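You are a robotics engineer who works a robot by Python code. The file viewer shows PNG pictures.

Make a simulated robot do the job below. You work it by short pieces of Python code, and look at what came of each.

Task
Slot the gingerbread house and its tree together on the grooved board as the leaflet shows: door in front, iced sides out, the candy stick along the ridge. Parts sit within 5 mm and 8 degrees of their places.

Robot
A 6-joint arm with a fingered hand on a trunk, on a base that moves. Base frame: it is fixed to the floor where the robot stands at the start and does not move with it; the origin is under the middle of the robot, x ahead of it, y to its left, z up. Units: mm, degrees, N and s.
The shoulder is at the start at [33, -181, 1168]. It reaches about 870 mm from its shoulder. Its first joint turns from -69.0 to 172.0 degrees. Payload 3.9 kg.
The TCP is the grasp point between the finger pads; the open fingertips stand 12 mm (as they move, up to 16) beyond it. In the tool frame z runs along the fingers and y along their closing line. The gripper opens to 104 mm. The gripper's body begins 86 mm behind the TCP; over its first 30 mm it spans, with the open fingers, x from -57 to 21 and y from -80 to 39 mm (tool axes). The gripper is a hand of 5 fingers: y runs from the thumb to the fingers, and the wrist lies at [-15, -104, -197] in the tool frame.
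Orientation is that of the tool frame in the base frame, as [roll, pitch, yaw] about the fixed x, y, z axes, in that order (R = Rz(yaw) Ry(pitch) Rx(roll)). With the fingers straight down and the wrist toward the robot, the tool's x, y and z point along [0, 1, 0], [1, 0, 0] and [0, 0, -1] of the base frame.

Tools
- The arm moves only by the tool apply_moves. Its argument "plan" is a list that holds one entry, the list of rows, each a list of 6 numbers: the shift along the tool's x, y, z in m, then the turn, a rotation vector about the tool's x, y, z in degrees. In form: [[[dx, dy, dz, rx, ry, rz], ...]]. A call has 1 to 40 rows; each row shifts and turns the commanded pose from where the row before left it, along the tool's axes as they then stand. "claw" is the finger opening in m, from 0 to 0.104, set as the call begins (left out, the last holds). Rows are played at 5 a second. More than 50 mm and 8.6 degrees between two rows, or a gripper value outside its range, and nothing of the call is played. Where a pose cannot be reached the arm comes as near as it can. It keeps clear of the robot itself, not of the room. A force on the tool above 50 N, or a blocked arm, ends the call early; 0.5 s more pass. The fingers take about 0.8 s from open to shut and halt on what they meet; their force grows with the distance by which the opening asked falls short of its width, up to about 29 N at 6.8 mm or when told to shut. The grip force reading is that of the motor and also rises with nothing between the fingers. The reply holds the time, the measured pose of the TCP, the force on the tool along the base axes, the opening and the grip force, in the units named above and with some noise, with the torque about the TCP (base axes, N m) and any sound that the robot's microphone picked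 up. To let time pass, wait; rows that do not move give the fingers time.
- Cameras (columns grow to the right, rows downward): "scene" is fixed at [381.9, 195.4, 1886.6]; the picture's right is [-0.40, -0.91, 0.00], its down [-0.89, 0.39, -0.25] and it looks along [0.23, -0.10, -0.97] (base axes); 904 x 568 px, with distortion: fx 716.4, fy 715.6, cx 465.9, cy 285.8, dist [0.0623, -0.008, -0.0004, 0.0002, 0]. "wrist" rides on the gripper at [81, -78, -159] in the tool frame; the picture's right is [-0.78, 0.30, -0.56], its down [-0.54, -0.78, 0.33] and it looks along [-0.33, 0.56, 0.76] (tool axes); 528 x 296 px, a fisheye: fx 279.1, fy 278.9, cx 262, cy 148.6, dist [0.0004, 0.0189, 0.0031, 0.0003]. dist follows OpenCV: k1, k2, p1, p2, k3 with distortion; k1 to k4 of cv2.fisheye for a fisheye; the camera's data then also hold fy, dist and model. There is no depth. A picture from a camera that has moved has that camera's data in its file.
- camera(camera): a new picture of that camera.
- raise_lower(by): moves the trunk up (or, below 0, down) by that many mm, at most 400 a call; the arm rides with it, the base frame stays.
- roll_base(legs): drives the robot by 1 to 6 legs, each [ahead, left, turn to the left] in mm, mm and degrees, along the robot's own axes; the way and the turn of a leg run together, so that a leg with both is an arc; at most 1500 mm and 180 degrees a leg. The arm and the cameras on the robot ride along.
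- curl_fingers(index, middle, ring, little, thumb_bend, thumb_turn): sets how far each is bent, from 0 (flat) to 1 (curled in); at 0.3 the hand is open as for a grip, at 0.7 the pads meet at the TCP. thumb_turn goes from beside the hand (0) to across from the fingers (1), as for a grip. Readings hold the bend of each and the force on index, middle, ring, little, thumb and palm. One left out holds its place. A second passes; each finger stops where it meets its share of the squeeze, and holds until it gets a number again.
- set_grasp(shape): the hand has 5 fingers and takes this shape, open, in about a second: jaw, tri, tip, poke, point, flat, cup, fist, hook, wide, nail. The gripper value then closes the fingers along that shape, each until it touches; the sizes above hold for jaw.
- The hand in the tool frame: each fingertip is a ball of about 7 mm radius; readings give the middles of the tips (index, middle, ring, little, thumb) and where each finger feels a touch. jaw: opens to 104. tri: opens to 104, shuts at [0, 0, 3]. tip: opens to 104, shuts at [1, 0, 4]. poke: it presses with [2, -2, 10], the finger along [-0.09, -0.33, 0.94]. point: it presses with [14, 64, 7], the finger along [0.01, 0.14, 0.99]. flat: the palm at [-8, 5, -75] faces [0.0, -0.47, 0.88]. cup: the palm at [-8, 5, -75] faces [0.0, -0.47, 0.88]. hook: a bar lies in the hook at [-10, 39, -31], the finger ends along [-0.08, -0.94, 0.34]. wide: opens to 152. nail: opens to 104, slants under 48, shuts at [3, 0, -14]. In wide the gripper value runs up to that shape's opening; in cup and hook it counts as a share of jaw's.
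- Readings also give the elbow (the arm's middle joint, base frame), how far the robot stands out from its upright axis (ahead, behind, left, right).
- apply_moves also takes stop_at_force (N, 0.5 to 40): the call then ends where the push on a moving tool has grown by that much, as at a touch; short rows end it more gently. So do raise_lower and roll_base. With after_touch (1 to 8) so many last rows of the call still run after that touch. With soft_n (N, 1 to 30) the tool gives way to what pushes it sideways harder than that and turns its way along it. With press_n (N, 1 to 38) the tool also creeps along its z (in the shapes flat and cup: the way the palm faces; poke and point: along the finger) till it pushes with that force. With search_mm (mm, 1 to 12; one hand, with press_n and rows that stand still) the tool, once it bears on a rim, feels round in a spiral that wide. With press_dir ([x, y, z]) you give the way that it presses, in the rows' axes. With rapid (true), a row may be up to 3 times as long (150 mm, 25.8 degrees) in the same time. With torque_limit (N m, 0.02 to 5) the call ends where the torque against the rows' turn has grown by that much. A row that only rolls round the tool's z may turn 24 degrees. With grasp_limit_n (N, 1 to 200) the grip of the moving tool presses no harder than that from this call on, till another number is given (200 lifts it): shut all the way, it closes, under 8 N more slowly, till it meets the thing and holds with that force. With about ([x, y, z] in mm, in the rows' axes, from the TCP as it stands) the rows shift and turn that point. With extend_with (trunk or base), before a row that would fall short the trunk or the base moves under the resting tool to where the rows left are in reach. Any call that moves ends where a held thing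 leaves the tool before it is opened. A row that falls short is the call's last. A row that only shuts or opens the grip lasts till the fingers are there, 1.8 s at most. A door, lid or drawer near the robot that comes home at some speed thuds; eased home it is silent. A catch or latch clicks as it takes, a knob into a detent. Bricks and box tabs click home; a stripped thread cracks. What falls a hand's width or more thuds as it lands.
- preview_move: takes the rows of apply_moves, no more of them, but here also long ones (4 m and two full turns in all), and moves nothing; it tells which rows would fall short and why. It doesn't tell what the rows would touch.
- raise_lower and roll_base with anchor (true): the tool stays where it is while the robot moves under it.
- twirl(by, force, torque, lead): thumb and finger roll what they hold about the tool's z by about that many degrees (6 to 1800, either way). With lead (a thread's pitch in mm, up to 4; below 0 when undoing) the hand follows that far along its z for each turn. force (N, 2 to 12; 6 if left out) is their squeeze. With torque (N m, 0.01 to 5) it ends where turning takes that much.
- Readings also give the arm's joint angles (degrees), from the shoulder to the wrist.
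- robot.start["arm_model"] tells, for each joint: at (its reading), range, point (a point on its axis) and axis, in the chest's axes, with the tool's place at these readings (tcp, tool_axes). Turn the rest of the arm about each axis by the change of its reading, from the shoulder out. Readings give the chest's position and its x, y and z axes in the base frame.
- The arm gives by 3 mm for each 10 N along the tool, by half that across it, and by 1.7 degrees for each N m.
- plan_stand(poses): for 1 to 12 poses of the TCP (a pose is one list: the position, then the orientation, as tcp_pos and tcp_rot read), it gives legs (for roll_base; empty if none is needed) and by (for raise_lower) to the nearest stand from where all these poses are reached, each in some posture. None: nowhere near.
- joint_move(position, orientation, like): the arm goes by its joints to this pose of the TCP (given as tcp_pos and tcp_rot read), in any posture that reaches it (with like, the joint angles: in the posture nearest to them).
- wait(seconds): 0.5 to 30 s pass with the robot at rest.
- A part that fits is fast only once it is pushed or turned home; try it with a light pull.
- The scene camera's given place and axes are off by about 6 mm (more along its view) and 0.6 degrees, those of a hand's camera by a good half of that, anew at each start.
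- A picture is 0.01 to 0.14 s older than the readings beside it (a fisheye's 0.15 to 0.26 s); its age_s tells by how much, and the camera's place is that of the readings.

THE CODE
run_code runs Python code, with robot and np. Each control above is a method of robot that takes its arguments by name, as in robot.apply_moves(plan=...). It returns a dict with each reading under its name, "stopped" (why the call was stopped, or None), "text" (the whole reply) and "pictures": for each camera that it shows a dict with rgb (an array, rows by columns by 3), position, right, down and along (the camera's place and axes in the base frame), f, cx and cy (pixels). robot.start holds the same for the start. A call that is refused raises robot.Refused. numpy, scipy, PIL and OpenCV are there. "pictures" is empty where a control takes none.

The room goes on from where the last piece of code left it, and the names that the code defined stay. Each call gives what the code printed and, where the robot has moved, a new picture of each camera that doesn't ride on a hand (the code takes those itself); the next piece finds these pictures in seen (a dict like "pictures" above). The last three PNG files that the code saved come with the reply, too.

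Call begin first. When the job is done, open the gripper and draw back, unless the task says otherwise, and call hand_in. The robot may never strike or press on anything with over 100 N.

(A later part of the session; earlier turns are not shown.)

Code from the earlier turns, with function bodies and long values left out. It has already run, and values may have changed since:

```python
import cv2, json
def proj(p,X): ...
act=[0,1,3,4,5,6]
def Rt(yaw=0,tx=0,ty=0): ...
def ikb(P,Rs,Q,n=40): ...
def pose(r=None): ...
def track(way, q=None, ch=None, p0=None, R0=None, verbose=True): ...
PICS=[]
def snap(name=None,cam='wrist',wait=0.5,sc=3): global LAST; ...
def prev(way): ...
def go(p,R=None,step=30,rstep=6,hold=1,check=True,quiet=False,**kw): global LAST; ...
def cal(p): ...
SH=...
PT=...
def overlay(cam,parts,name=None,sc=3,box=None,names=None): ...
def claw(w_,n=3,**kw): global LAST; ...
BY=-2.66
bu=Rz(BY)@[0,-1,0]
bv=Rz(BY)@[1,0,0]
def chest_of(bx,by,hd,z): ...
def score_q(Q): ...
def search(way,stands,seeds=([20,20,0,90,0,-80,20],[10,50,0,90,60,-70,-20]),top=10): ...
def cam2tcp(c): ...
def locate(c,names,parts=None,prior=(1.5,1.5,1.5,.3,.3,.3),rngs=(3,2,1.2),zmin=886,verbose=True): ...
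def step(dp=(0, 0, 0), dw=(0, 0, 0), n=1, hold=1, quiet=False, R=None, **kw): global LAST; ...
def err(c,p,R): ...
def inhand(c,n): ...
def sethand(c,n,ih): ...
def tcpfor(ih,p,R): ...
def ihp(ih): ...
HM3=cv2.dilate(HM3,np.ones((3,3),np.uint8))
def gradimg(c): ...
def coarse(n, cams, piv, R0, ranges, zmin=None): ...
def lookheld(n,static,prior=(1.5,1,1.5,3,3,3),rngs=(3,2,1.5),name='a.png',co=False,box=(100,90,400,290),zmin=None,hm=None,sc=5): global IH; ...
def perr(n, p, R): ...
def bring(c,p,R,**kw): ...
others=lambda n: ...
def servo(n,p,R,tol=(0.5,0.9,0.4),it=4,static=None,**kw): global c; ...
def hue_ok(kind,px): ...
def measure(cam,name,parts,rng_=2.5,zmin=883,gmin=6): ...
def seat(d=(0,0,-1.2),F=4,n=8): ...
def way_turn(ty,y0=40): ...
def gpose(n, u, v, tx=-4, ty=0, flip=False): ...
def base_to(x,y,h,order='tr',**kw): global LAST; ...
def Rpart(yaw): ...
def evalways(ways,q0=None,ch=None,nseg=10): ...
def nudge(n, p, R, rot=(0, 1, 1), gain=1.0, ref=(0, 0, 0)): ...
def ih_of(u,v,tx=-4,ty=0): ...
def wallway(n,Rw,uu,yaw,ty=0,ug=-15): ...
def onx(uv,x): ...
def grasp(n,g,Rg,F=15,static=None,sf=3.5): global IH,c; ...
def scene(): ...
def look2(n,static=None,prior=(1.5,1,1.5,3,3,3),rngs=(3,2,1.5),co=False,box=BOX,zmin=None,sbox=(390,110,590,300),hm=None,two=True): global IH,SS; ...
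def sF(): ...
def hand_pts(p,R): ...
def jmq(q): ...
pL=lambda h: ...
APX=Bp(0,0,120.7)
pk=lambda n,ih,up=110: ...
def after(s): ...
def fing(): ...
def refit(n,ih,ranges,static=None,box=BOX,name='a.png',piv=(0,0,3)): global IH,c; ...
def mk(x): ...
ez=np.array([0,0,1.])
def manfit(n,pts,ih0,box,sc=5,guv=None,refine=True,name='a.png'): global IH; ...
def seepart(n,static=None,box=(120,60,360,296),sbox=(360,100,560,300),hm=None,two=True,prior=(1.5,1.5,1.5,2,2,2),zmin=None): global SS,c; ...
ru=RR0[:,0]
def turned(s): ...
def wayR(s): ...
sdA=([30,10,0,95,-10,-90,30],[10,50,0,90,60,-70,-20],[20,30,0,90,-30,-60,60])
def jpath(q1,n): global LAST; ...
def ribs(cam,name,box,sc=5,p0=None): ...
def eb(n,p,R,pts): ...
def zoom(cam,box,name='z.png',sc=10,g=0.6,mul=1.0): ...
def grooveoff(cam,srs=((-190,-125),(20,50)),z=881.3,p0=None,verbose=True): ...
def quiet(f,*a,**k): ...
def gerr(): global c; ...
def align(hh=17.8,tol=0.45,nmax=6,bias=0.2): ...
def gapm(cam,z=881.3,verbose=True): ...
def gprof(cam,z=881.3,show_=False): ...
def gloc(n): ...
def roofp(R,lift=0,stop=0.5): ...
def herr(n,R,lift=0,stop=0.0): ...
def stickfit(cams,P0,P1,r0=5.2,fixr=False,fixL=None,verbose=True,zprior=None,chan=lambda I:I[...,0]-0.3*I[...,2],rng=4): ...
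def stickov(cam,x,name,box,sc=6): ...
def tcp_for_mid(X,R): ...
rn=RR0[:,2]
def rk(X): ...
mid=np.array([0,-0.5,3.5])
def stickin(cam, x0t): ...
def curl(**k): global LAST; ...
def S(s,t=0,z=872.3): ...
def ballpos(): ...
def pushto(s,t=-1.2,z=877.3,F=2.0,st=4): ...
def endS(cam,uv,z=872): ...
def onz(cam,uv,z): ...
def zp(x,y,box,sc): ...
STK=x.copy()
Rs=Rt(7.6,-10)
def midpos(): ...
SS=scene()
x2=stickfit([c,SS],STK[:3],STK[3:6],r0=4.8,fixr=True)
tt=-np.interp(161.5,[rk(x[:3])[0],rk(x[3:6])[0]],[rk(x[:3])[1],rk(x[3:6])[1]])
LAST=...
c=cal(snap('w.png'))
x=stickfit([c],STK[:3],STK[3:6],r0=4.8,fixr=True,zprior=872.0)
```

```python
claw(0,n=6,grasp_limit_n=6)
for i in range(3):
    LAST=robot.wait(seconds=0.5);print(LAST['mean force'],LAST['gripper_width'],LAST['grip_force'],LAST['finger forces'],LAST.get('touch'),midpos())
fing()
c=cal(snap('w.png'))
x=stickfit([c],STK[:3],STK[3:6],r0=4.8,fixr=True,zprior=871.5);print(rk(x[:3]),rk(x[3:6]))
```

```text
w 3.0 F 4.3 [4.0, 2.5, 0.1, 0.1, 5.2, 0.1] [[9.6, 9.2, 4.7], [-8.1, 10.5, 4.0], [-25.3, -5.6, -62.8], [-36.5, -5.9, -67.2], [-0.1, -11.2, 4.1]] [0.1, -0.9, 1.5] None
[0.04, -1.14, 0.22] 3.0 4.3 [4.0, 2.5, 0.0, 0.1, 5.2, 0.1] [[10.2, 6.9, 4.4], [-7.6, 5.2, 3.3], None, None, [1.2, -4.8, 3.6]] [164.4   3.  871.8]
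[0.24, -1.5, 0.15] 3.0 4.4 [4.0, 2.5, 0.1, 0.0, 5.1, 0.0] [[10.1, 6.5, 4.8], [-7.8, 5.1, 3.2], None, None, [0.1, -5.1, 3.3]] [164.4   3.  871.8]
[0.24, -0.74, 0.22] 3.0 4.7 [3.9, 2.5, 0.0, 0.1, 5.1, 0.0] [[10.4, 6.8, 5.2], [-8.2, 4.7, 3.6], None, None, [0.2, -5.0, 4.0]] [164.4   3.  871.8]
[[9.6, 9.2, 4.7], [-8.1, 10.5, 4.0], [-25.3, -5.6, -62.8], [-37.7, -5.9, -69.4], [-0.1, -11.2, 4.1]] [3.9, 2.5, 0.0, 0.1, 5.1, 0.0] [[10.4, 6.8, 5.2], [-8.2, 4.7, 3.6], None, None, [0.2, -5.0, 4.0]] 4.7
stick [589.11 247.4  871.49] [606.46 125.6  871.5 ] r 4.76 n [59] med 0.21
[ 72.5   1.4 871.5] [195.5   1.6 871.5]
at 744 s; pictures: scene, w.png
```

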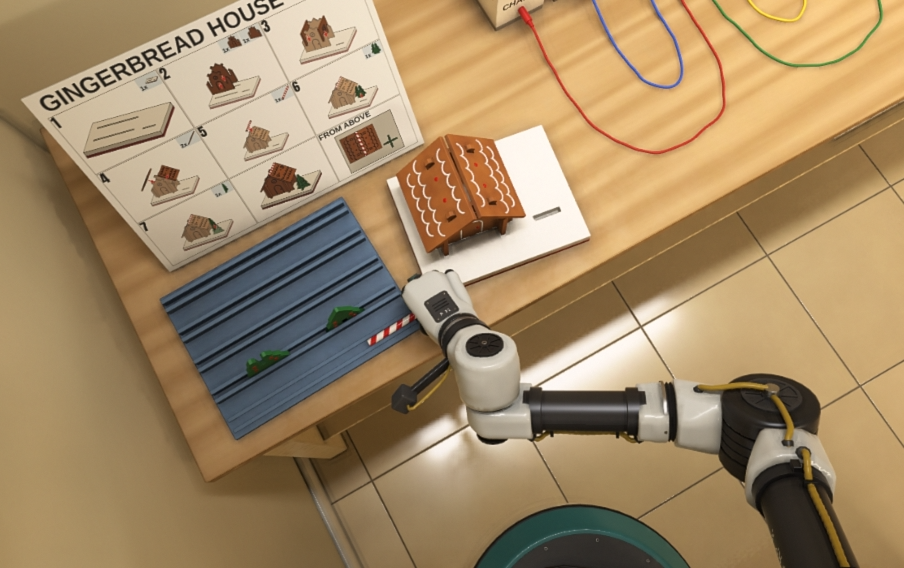

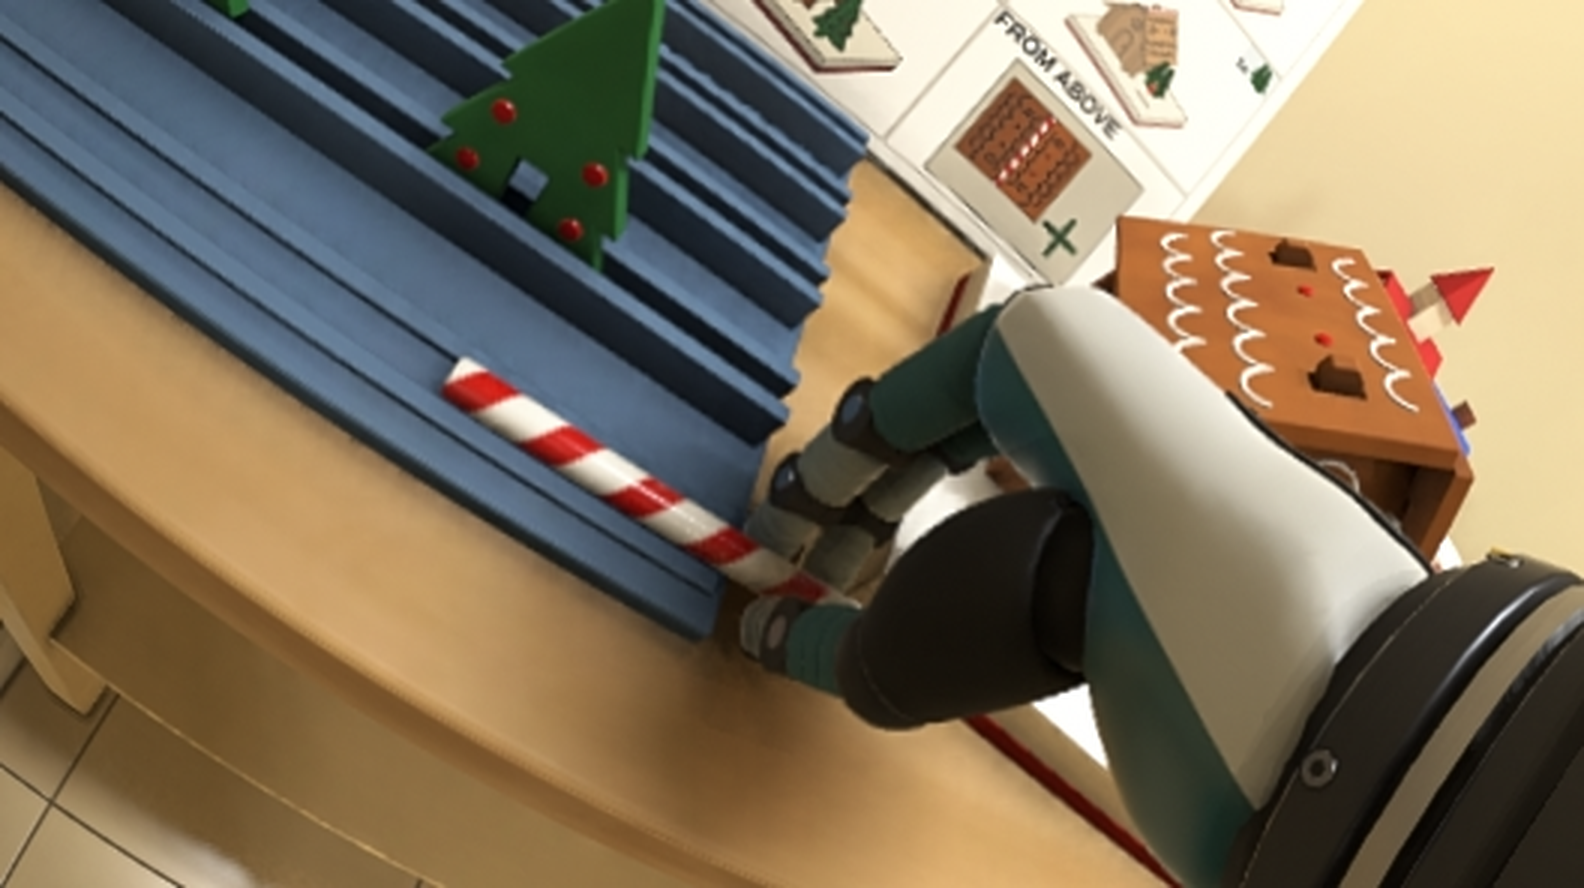

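```python
step((0,0,6),n=4,hold=1)
def stick_tool(c,x0):
    p,R=c['tp'],c['tR'];return (x0[:3]-p)@R,(x0[3:6]-p)@R
for i in range(3):
    LAST=robot.wait(seconds=1.0);print(LAST['mean force'],LAST['gripper_width'],LAST['grip_force'],LAST['finger forces'],LAST.get('touch'),midpos())
c=cal(snap('w.png'));SS=scene()
x=stickfit([c,SS],x[:3]+5*ez,x[3:6]+5*ez,r0=4.8,fixr=True);print(rk(x[:3]),rk(x[3:6]),stick_tool(c,x))
```

```text
{'stopped': None, 'tcp_pos': [601.0, 158.2, 880.6], 'tcp_rot': [170.2, 0.1, 98.0], 'contact_force': [0.3, -0.1, -0.5], 'mean force': None, 'gripper_width': 3.1, 'grip_force': 5.7}
[-0.14, -0.2, -0.04] 4.8 6.2 [3.4, 2.9, 0.1, 0.0, 6.4, 0.1] [[9.3, 4.9, 2.6], [-9.3, 5.5, 2.8], None, None, [-0.3, -4.8, 1.9]] [162.7   2.4 877.5]
[-0.01, 0.07, -0.15] 4.8 6.3 [3.5, 2.9, 0.0, 0.0, 6.4, 0.0] [[9.0, 5.2, 2.8], [-8.8, 5.2, 3.0], None, None, [0.3, -5.0, 1.4]] [162.7   2.4 877.6]
[0.17, 0.03, -0.05] 4.8 6.1 [3.5, 2.9, 0.0, 0.0, 6.5, 0.0] [[9.0, 5.0, 3.0], [-9.0, 5.1, 2.5], None, None, [0.1, -5.5, 1.6]] [162.7   2.4 877.5]
stick [587.55 247.17 876.31] [607.   125.67 879.6 ] r 4.84 n [56, 50] med 0.21
[ 72.5   3.  876.3] [195.5   1.1 879.6] (array([90.27, -1.55,  4.33]), array([-32.76,   1.29,   1.7 ]))
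at 749 s; pictures: scene, w.png
```

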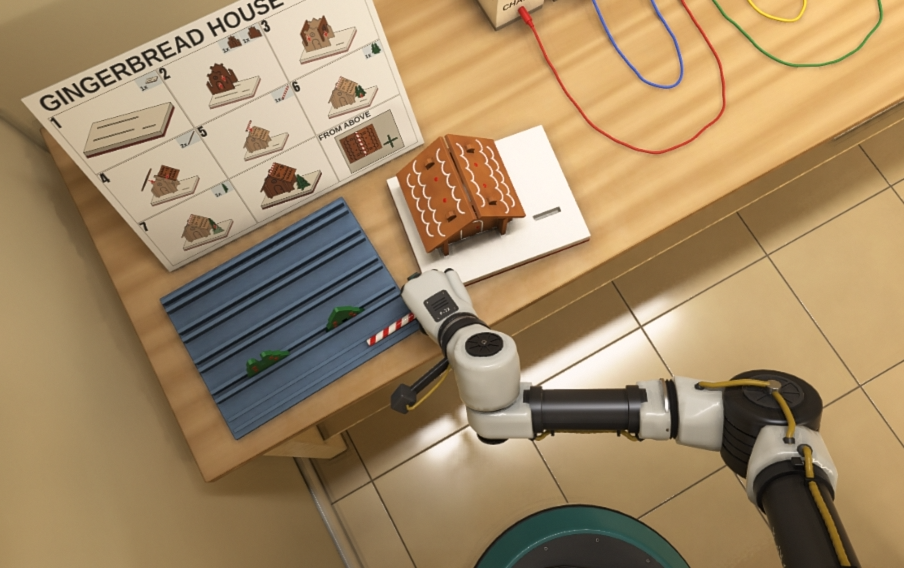

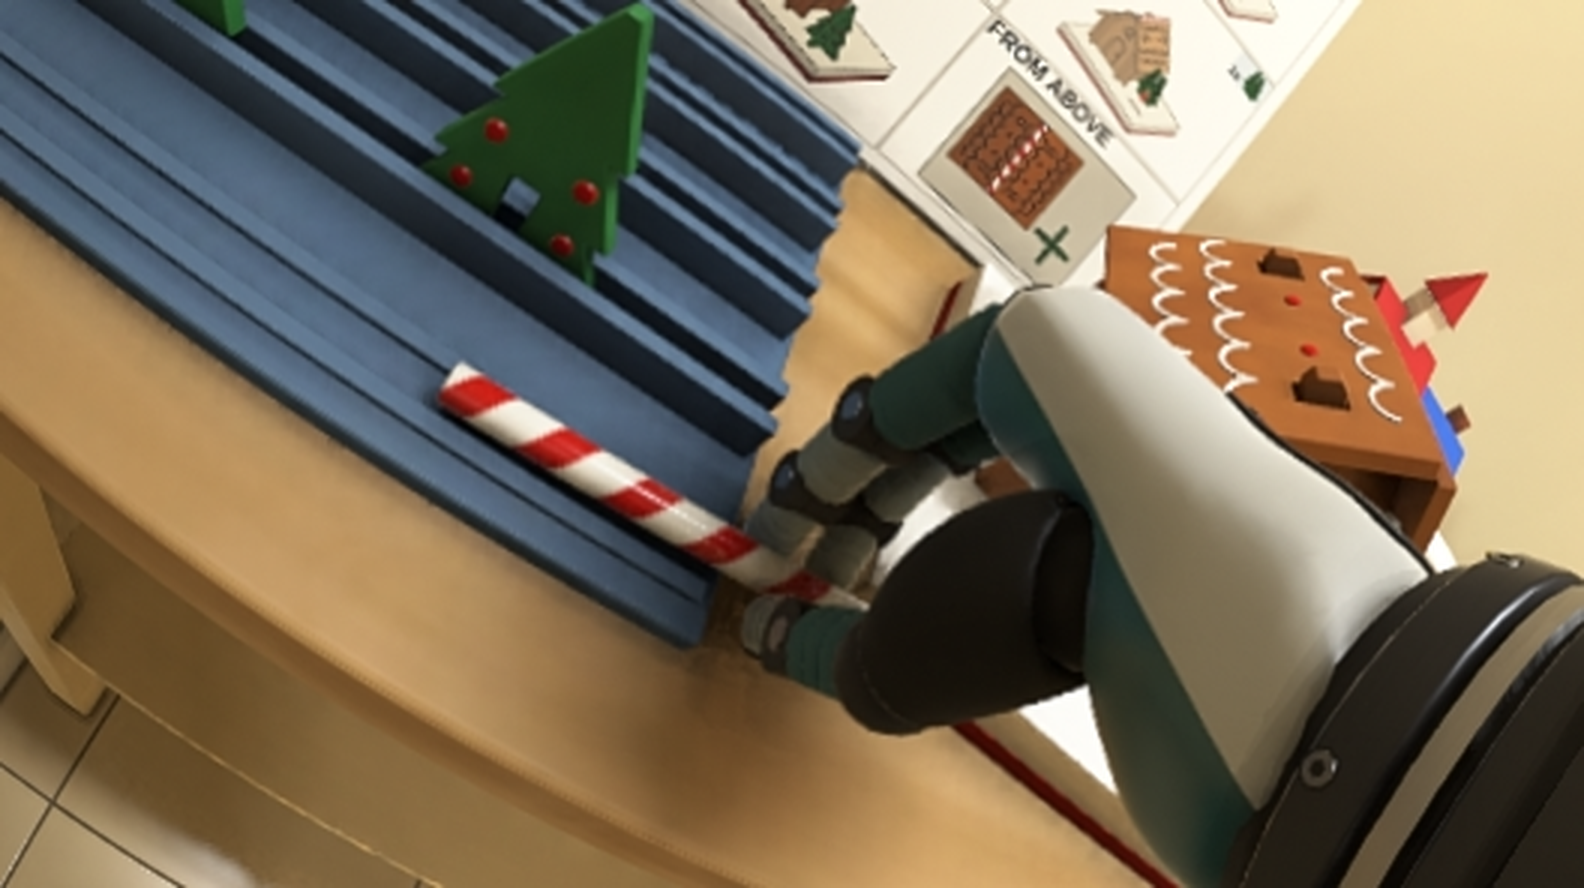

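```python
step((0,0,5),n=3,hold=1)
def stool(x0,cams=None):
    global c,SS
    c=cal(snap('w.png'));SS=scene()
    x=stickfit([c,SS],x0[:3],x0[3:6],r0=4.8,fixr=True,verbose=False);a,b=stick_tool(c,x);print('stick',rk(x[:3]),rk(x[3:6]),'tool',a,b);return x
x=stool(x+np.r_[5*ez,5*ez,0]);c1=c;fing()
LAST=robot.wait(seconds=12)
x=stool(x);fing()
print(np.abs(c['rgb'].astype(float)-c1['rgb']).max())
```

```text
{'stopped': None, 'tcp_pos': [601.0, 157.5, 887.1], 'tcp_rot': [170.2, 0.1, 98.0], 'contact_force': [0.3, 0.5, 1.0], 'mean force': None, 'gripper_width': 4.8, 'grip_force': 5.2}
stick [ 72.5   1.7 880.4] [195.5   0.2 884.5] tool [90.5  -0.8   6.64] [-32.52   1.68   3.1 ]
[[9.6, 9.2, 4.7], [-8.6, 10.5, 3.5], [-23.8, -4.3, -64.5], [-37.7, -5.7, -69.6], [0.2, -9.4, 2.3]] [3.4, 2.8, 0.0, 0.0, 6.4, 0.0] [[8.9, 4.9, 3.5], [-8.4, 4.9, 3.2], None, None, [-0.7, -5.3, 1.7]] 6.6
stick [ 72.4   1.2 880.8] [195.5   0.5 883.5] tool [90.41 -0.2   6.24] [-32.67   1.36   3.96]
[[9.6, 9.2, 4.7], [-8.6, 10.1, 4.1], [-24.4, -4.0, -65.4], [-37.1, -6.6, -70.8], [0.3, -10.4, 4.2]] [3.9, 2.5, 0.0, 0.0, 6.3, 0.1] [[9.4, 5.6, 3.0], [-8.1, 4.6, 3.5], None, None, [1.2, -4.8, 3.1]] 6.2
158.0
at 763 s; pictures: scene, w.png
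```

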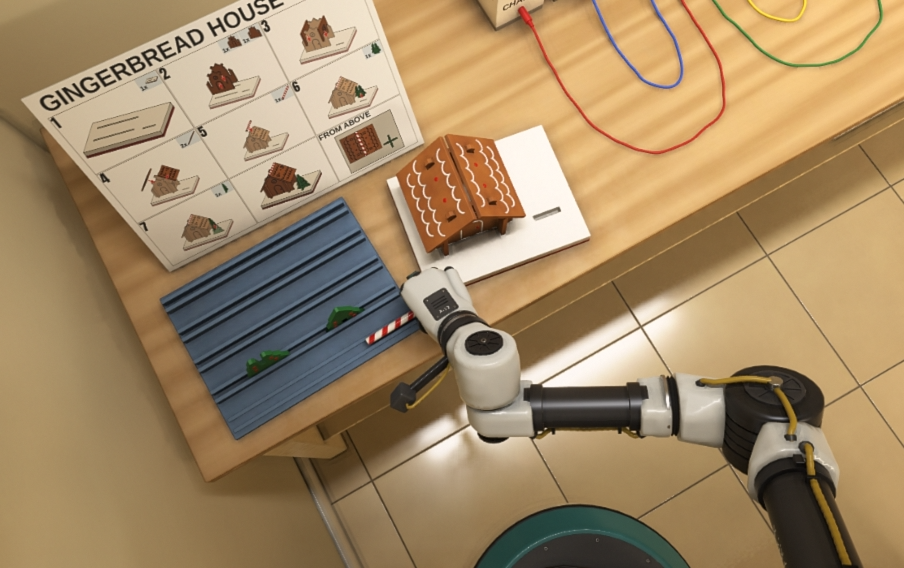

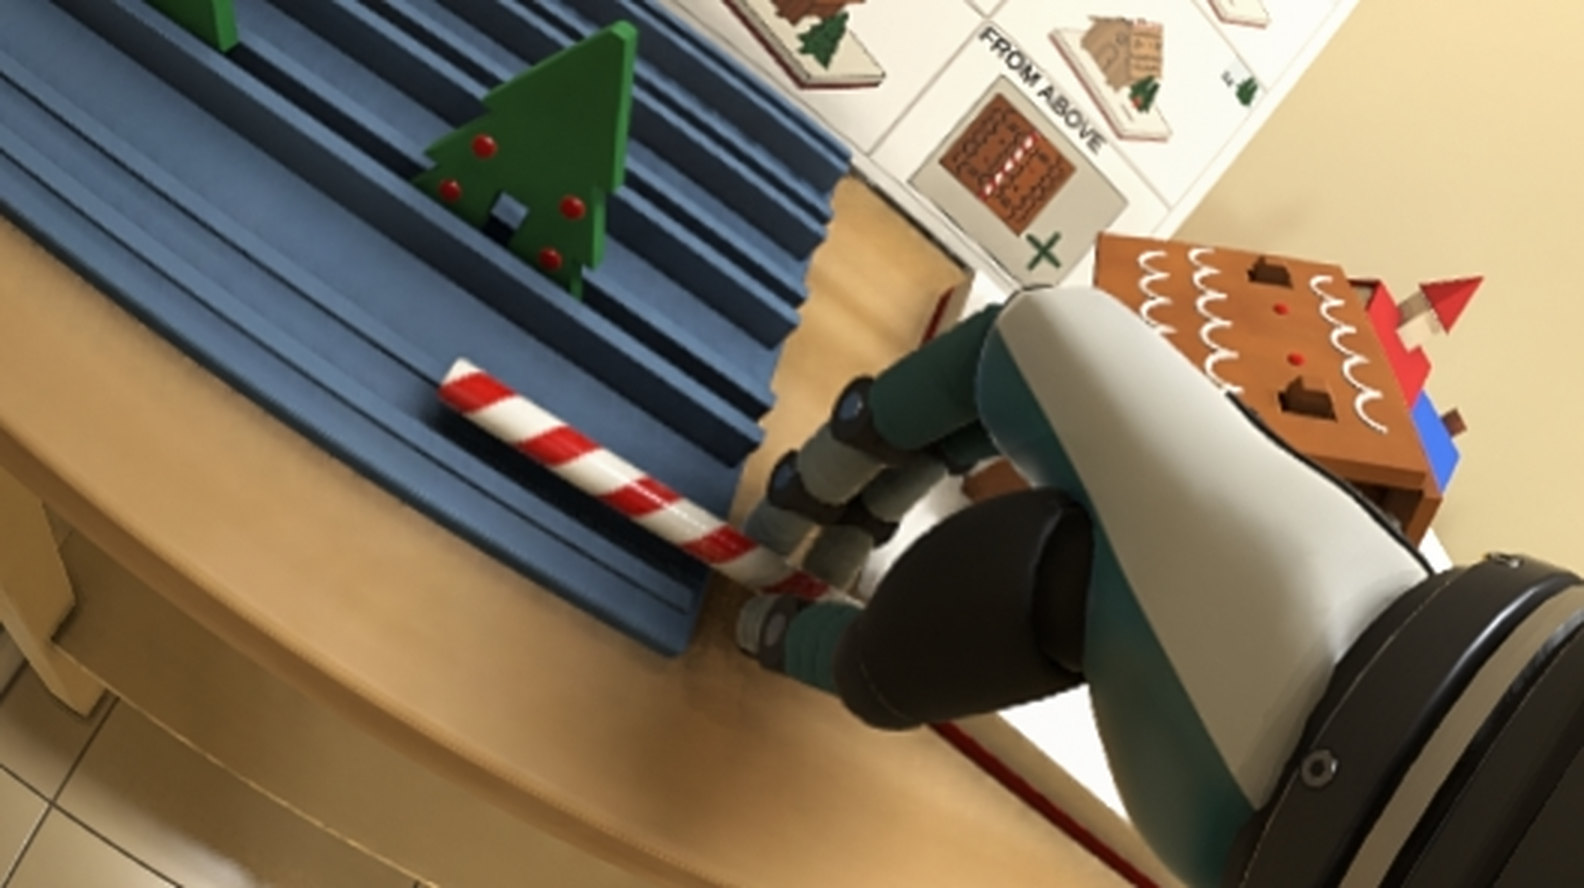

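```python
smid=np.array([28.9,0.3,4.5])
RS=Rt(90+BY,2)
tS=APX+5.8*ez-0.5*bv
pS=tS-RS@smid;print(pS,RS.round(2))
p0,R0=pose()
wayS=[(p0+np.array([-12,0,40]),R0),(p0+np.array([-25,0,165]),Rt(8,-5)),(np.array([690,100,1060]),Rt(50,0)),(pS+45*ez,RS),(pS,RS)]
track(wayS)
print(SH['star'] if 'star' in SH else SH.keys())
print(PT.keys())
```

```text
[ 745.44   47.73 1014.27] [[-1.    0.05 -0.  ]
 [ 0.05  1.   -0.03]
 [ 0.   -0.03 -1.  ]]
[589.  157.8 927.1] margin 37 err 0.0 [-20.  53. 107.   3. -66.  80.]
[ 576.   157.8 1052.1] margin 21 err 75.4 [ -9.  61. 123.  26. -93.  78.]
[ 690.  100. 1060.] margin 24 err 122.1 [-10.  83.  84.  86. -47.   2.]
[ 745.44   47.73 1059.27] margin 23 err 33.0 [ 56.  64.  29.  65. -92. -77.]
[ 745.44   47.73 1014.27] margin 22 err 97.7 [ 43.  65.  30.  75. -88. -78.]
dict_keys(['gable', 'wall', 'roof', 'treeA', 'treeB', 'board'])
dict_keys(['door', 'star', 'roofR', 'roofL', 'wallR', 'wallL', 'treeB', 'treeA', 'board'])
at 763 s; pictures: none, as the robot has not moved
```

```python
pA=np.array([590,158,930.])
wayS=[(pA,R0),(np.array([590,150,1045.]),Rt(10,-5)),(np.array([670,90,1050]),Rt(50,0)),(pS+35*ez,RS),(pS,RS)]
stands=[(x_,y_,h,1323) for x_ in (-60,-20,20,60,100) for y_ in (0,50,100,150) for h in (20,30,42,50,60)]
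res=search(wayS,stands,seeds=sdA,top=15)
```

```text
(20, 100, 42, 1323) 15.9 [  3.   8. 109. -19. -73.  36.] [ 44.  45.  57.  65. -93. -63.]
(20, 0, 50, 1323) 13.3 [  9.   3. 101. -27. -74.  42.] [ 38.  47.  64.  66. -88. -52.]
(-20, 50, 50, 1323) 13.1 [  6.  16. 102. -16. -74.  45.] [ 53.  47.  39.  60. -90. -70.]
(60, 100, 42, 1323) 11.8 [ -2.   2. 114. -24. -73.  33.] [ 29.  51.  76.  75. -89. -52.]
(-20, 0, 50, 1323) 10.6 [ 13.   8.  95. -23. -72.  43.] [ 59.  42.  34.  53. -87. -69.]
(20, 50, 42, 1323) 9.4 [  9.  -1. 102. -26. -71.  33.] [ 48.  39.  56.  59. -93. -61.]
(60, 0, 50, 1323) 7.2 [  5.  -3. 106. -33. -74.  40.] [ 25.  53.  81.  74. -84. -42.]
(60, 150, 30, 1323) 4.7 [  2.  -5. 112. -21. -70.  19.] [ 47.  34.  61.  59. -99. -65.]
(60, 50, 42, 1323) 3.6 [  4.  -6. 108. -31. -71.  31.] [ 34.  43.  75.  67. -92. -50.]
(20, 50, 50, 1323) 3.3 [  2.  11. 108. -21. -76.  44.] [ 31.  55.  67.  76. -86. -54.]
(20, 0, 42, 1323) 3.2 [ 14.  -7.  94. -32. -69.  34.] [ 52.  33.  52.  52. -92. -60.]
(20, 150, 30, 1323) 1.0 [  7.  -1. 105. -17. -69.  22.] [ 72.  30.  18.  44. -89. -85.]
(20, 100, 30, 1323) 0.8 [ 12.  -9.  99. -25. -67.  21.] [ 72.  25.  20.  42. -88. -81.]
(100, 0, 50, 1323) -0.0 [  1. -10. 110. -39. -73.  37.] [ 13.  60.  94.  80. -76. -34.]
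(100, 150, 30, 1323) -1.5 [ -4. -11. 118. -25. -69.  16.] [ 35.  39.  79.  67. -98. -55.]
at 763 s; pictures: none, as the robot has not moved
```

```python
q=track([(pA,R0)],verbose=False)[0][2]
def anchor_check(q,p,R,st):
    for a,b in zip(st[:-1],st[1:]):
        mm=99;me=0
        for k in np.linspace(0,1,9)[1:]:
            s=np.array(a)+(np.array(b)-np.array(a))*k;chp,chR=chest_of(*s)
            Q,e=ikb((chR.T@(p-chp))[None],(chR.T@R)[None],q[None],10);q=Q[0];mm=min(mm,score_q(Q)[0]);me=max(me,e[0])
        print(b,'score %.0f err %.1f'%(mm,me),q[act].round())
anchor_check(q,pA,R0,[(-63,99,60.5,1323),(-63,99,42,1323),(20,100,42,1323)])
anchor_check(q,pA,R0,[(-63,99,60.5,1323),(20,100,60.5,1323),(20,100,42,1323)])
go(np.array([598,158,905.]),R0,step=8,quiet=True);go(pA,R0,step=10);fing()
```

```text
(-63, 99, 42, 1323) score 25 err 0.0 [ 13.  15.  94. -11. -68.  36.]
(20, 100, 42, 1323) score 18 err 0.0 [  3.   8. 109. -19. -73.  36.]
(20, 100, 60.5, 1323) score 23 err 0.0 [-27.  47. 121.  -6. -76.  83.]
(20, 100, 42, 1323) score 18 err 0.0 [  3.   8. 109. -19. -73.  36.]
{'clock': 765.4, 'stopped': None, 'tcp_pos': [590.3, 158.6, 929.8], 'tcp_rot': [170.3, 0.1, 98.1], 'contact_force': [0.2, -0.4, 0.5], 'gripper_width': 3.0, 'grip_force': 6.4, 'joint angles': [-20.3, 54.2, 0.0, 108.2, 3.4, -67.2, 80.9]}
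[[8.3, 9.1, 3.9], [-8.6, 10.1, 4.1], [-24.4, -4.0, -65.4], [-37.1, -6.6, -70.8], [0.1, -9.4, 4.4]] [3.8, 2.7, 0.1, 0.0, 6.2, 0.0] [[8.7, 5.7, 2.5], [-8.1, 4.4, 3.1], None, None, [0.4, -4.9, 2.9]] 6.4
at 765 s; pictures: scene
```

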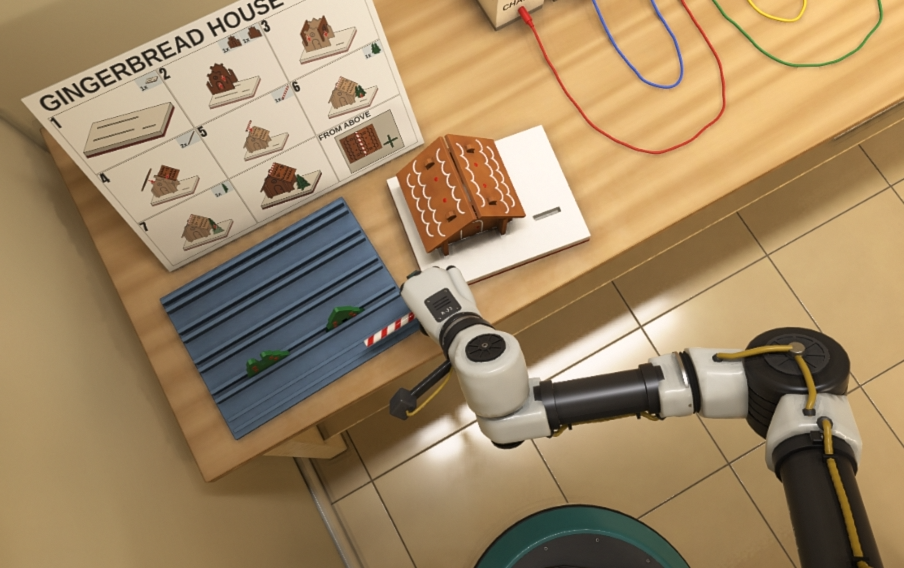

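```python
pA=np.array([588,180,935.])
go(pA,R0,step=10,quiet=True)
base_to(20,100,42,order='rt',anchor=True)
fing()
p1,R1=pose()
x=stool(np.r_[p1+R1@[90.4,-0.5,6],p1+R1@[-32.6,1.3,3.5],4.8])
wayS=[(np.array([590,165,1045.]),Rt(10,-5)),(np.array([670,90,1050]),Rt(50,0)),(pS+35*ez,RS),(pS,RS)]
track(wayS);print(prev(wayS))
```

```text
{'stopped': None, 'tcp_pos': [588.7, 181.0, 934.6], 'tcp_rot': [170.3, 0.3, 97.7], 'robot x, y, heading': [18.0, 99.1, 41.9], 'chest position': [2.2, 77.7, 1324.0], 'joint angles': [6.0, 3.2, 0.0, 107.2, -22.8, -73.8, 33.4], 'contact_force': [0.9, 0.7, -1.2]}
[[8.9, 9.6, 4.3], [-8.6, 10.1, 4.1], [-24.4, -4.0, -65.4], [-37.1, -6.6, -70.8], [0.3, -9.9, 2.6]] [3.7, 2.5, 0.0, 0.0, 6.1, 0.0] [[8.7, 4.3, 3.1], [-8.4, 5.0, 2.8], None, None, [1.0, -4.9, 1.4]] 5.8
stick [ 47.7  11.4 931.7] [170.7   9.9 932.6] tool [92.18 -0.82  2.82] [-30.86   1.69   3.01]
[ 590.  165. 1045.] margin 16 err 0.0 [ 17.  11. 118. -10. -99.  27.]
[ 670.   90. 1050.] margin 18 err 0.0 [ 12.  57. 106.  57. -73.   6.]
[ 745.44   47.73 1049.27] margin 18 err 0.0 [ 47.  46.  59.  65. -97. -61.]
[ 745.44   47.73 1014.27] margin 20 err 0.0 [ 45.  45.  56.  64. -93. -64.]
{'stopped': None, 'text': 'every row is in reach\nfingertips at the last pose, as now bent (base frame): [[737.0, 59.0, 1011.0], [754.0, 58.0, 1011.0], [770.0, 46.0, 1082.0], [782.0, 43.0, 1087.0], [744.0, 37.0, 1013.0]]', 'every row is in reach': '', 'fingertips at the last pose, as now bent (base frame)': [[737.0, 59.0, 1011.0], [754.0, 58.0, 1011.0], [770.0, 46.0, 1082.0], [782.0, 43.0, 1087.0], [744.0, 37.0, 1013.0]], 'pictures': {}}
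at 772 s; pictures: scene, w.png
```

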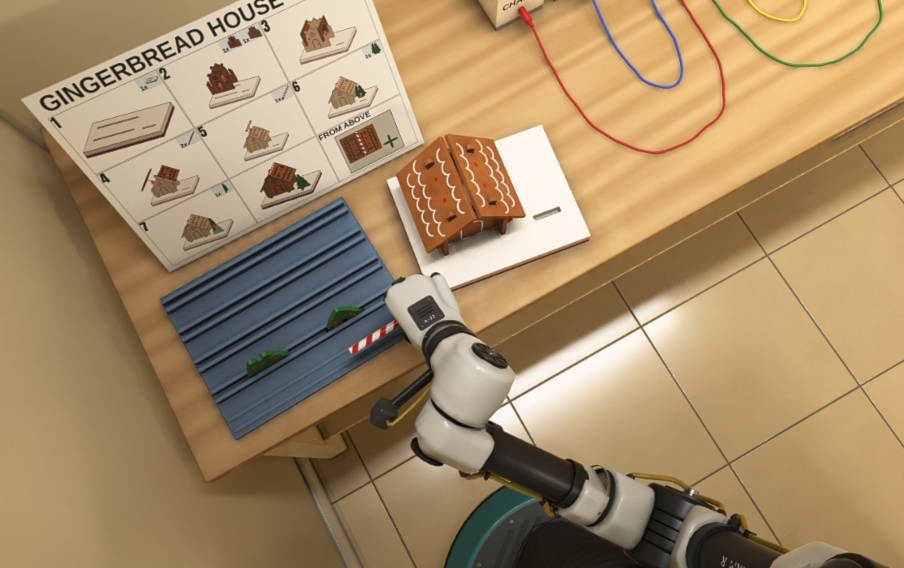

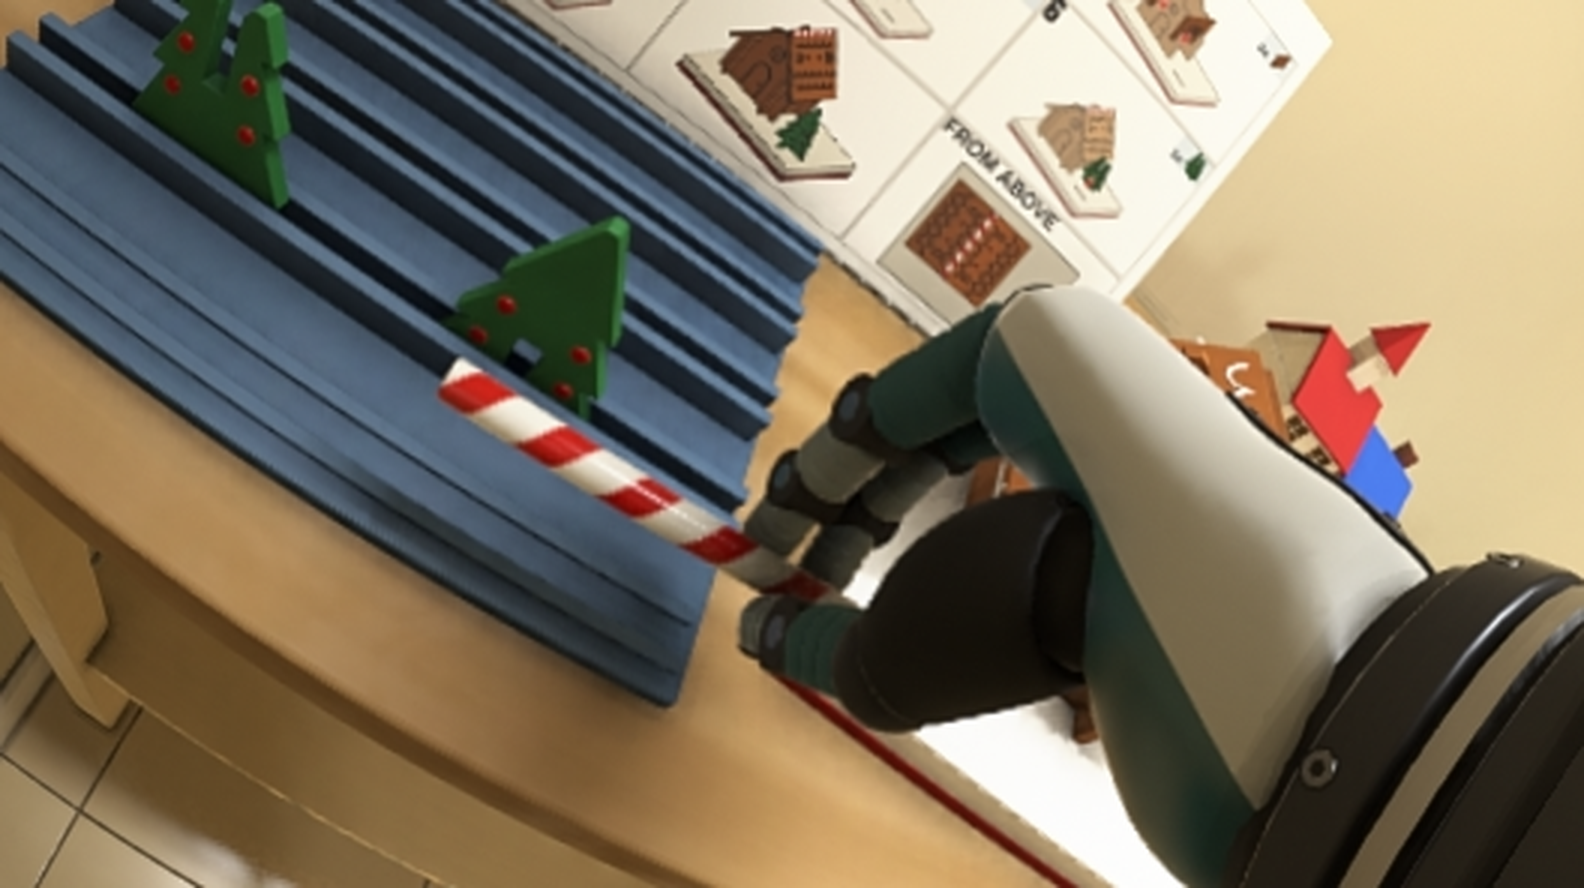

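```python
for p_,R_ in wayS[:3]:
    go(p_,R_,step=15,rstep=4,quiet=True);print(LAST['tcp_pos'],LAST['tcp_rot'],LAST['stopped']);fing()
p1,R1=pose()
x=stool(np.r_[p1+R1@[91,-0.5,4.5],p1+R1@[-32,1.3,3.2],4.8])
zoom(SS,(380,90,560,270),'z.png',sc=6)
```

```text
[589.4, 165.4, 1045.0] [175.2, -0.1, 99.9] None
[[8.9, 9.6, 4.3], [-8.6, 10.1, 4.1], [-24.4, -4.0, -65.4], [-37.1, -6.6, -70.8], [-0.5, -9.9, 2.7]] [3.5, 2.7, 0.0, 0.0, 6.1, 0.0] [[9.1, 5.6, 2.5], [-8.7, 4.2, 2.7], None, None, [1.0, -5.2, 1.9]] 6.4
[670.3, 89.1, 1051.9] [179.8, 0.2, 139.9] None
[[8.9, 9.6, 4.3], [-8.6, 10.1, 4.1], [-24.4, -4.0, -65.4], [-37.1, -6.6, -70.8], [-0.5, -9.9, 2.7]] [3.5, 2.6, 0.1, 0.0, 6.0, 0.0] [[8.4, 5.1, 2.7], [-9.4, 5.5, 2.9], None, None, [0.6, -5.2, 2.1]] 5.7
[745.8, 50.2, 1049.2] [-177.6, 0.2, 177.6] None
[[8.9, 9.6, 4.3], [-8.6, 10.1, 4.1], [-24.4, -4.0, -65.4], [-37.1, -6.6, -70.8], [-0.5, -9.9, 2.7]] [3.5, 2.6, 0.1, 0.0, 6.0, 0.1] [[9.0, 5.6, 2.5], [-9.0, 4.9, 3.3], None, None, [0.1, -5.4, 1.4]] 5.6
stick [ 277.   -36.  1048.4] [ 295.9 -157.6 1048.9] tool [91.08 -4.    0.8 ] [-31.9   -0.23   0.35]
at 781 s; pictures: scene, w.png, z.png
```

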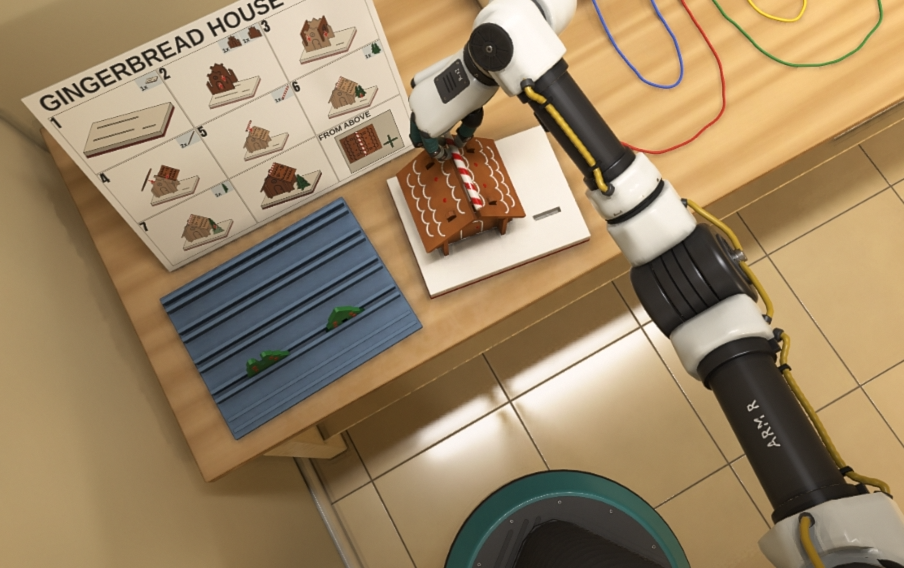

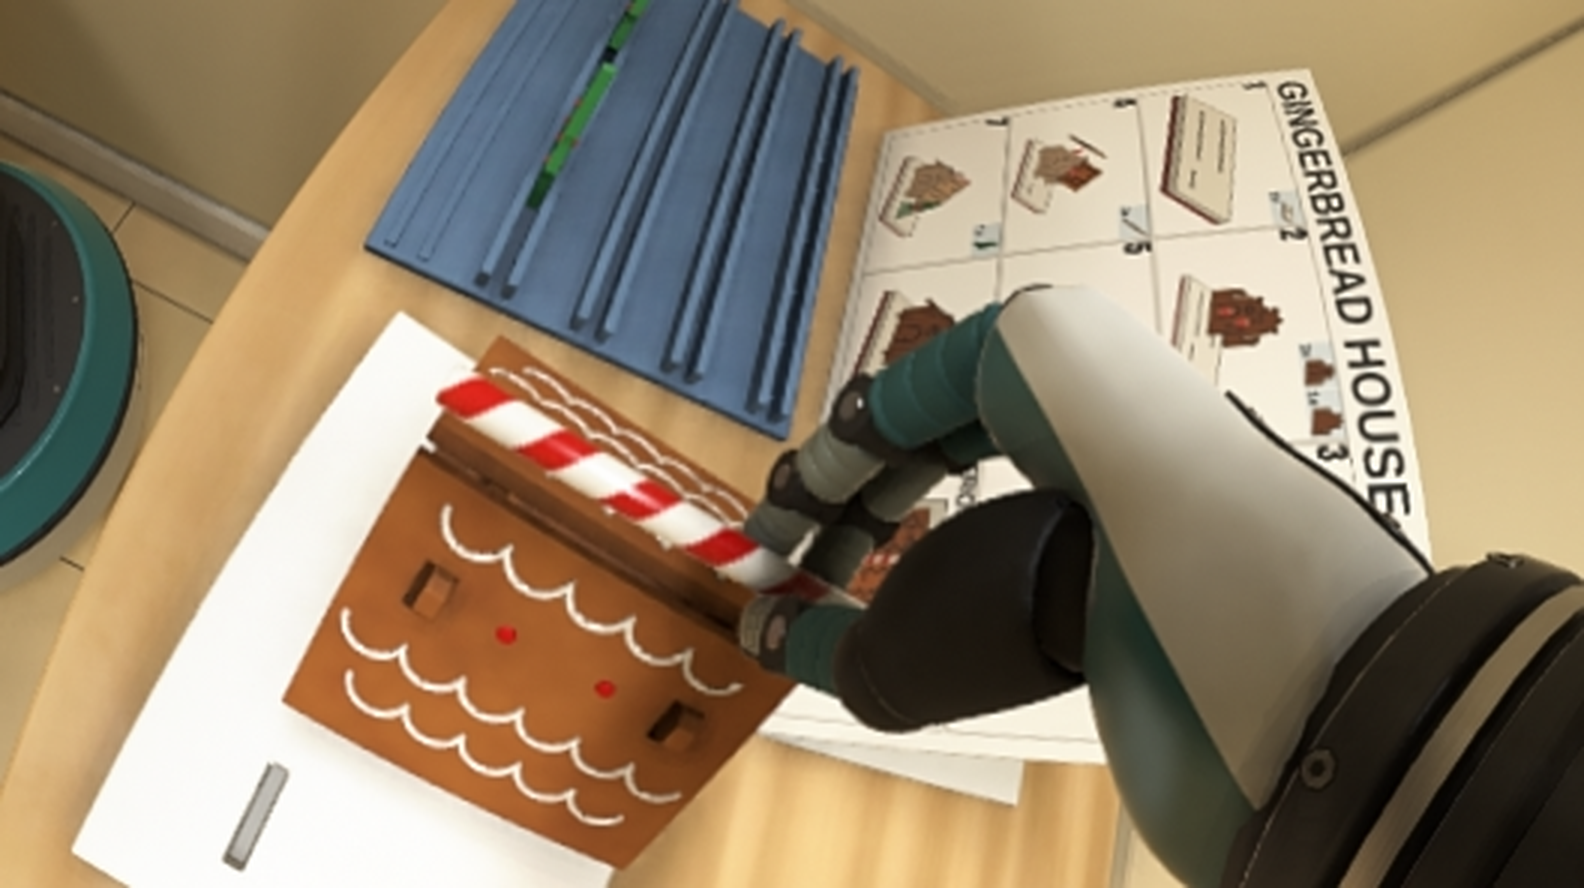

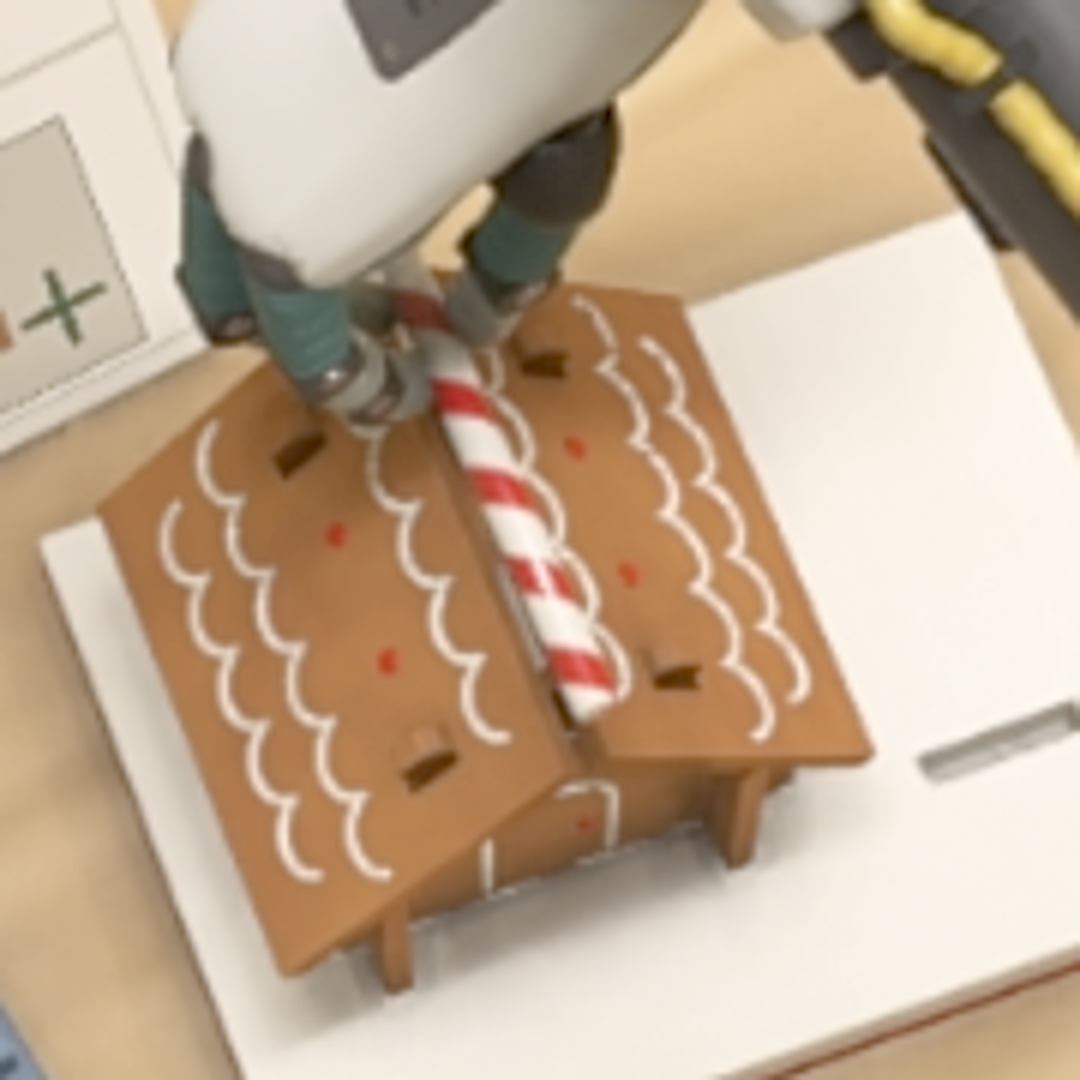

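```python
def bq(X): return np.array([(X-APX)@bu,(X-APX)@bv,X[2]-APX[2]]).round(1)
def stickmask(c,x,hm):
    m=np.zeros(c['rgb'].shape[:2],np.uint8);uv=proj(c,x[:3]+np.outer(np.linspace(-.03,1.03,12),x[3:6]-x[:3]))
    cv2.polylines(m,[uv.round().astype(np.int32)],False,1,22)
    return hm|(m>0) if hm.dtype==bool else np.maximum(hm,m*hm.max())
print(HM3.dtype,HM3.mean())
def lookstick(x0,held=True,new=True):
    global c,SS
    if new: c=cal(snap());SS=scene()
    else: c=cal(PICS[-2])
    c['hm']=stickmask(c,x0,HM3)
    c=locate(c,['roofR','roofL','board'])
    x=stickfit([c,SS],x0[:3],x0[3:6],r0=4.8,fixr=True,chan=lambda I:I[...,0]*0.6+I[...,2]*0.6,rng=3)
    p_,R_=cam2tcp(c);print('ends',bq(x[:3]),bq(x[3:6]),'tool',(x[:3]-p_)@R_,(x[3:6]-p_)@R_)
    overlay(c,PT,'a.png',5,(20,90,320,296));stickov(c,x,'b.png',(130,100,310,230),8);stickov(SS,x,'c.png',(425,115,515,225),10)
    return x
x=lookstick(x,new=False)
```

```text
uint8 0.23859157452907453
locate n 409 med 0.19 d [ 0.33  0.25  1.14  0.05  0.19 -0.06] tcp [ 746.05   49.99 1048.48] vs read [ 0.15 -0.41 -0.72] [-0.12  0.17 -0.05]
stick [ 654.73   50.02 1047.51] [ 777.77   49.05 1048.45] r 4.80 n [53, 60] med 0.41
ends [  2.1 -62.3  43.5] [-2.7 60.6 44.5] tool [91.24 -3.82  1.24] [-31.72   0.43  -0.03]
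at 781 s; pictures: a.png, b.png, c.png
```

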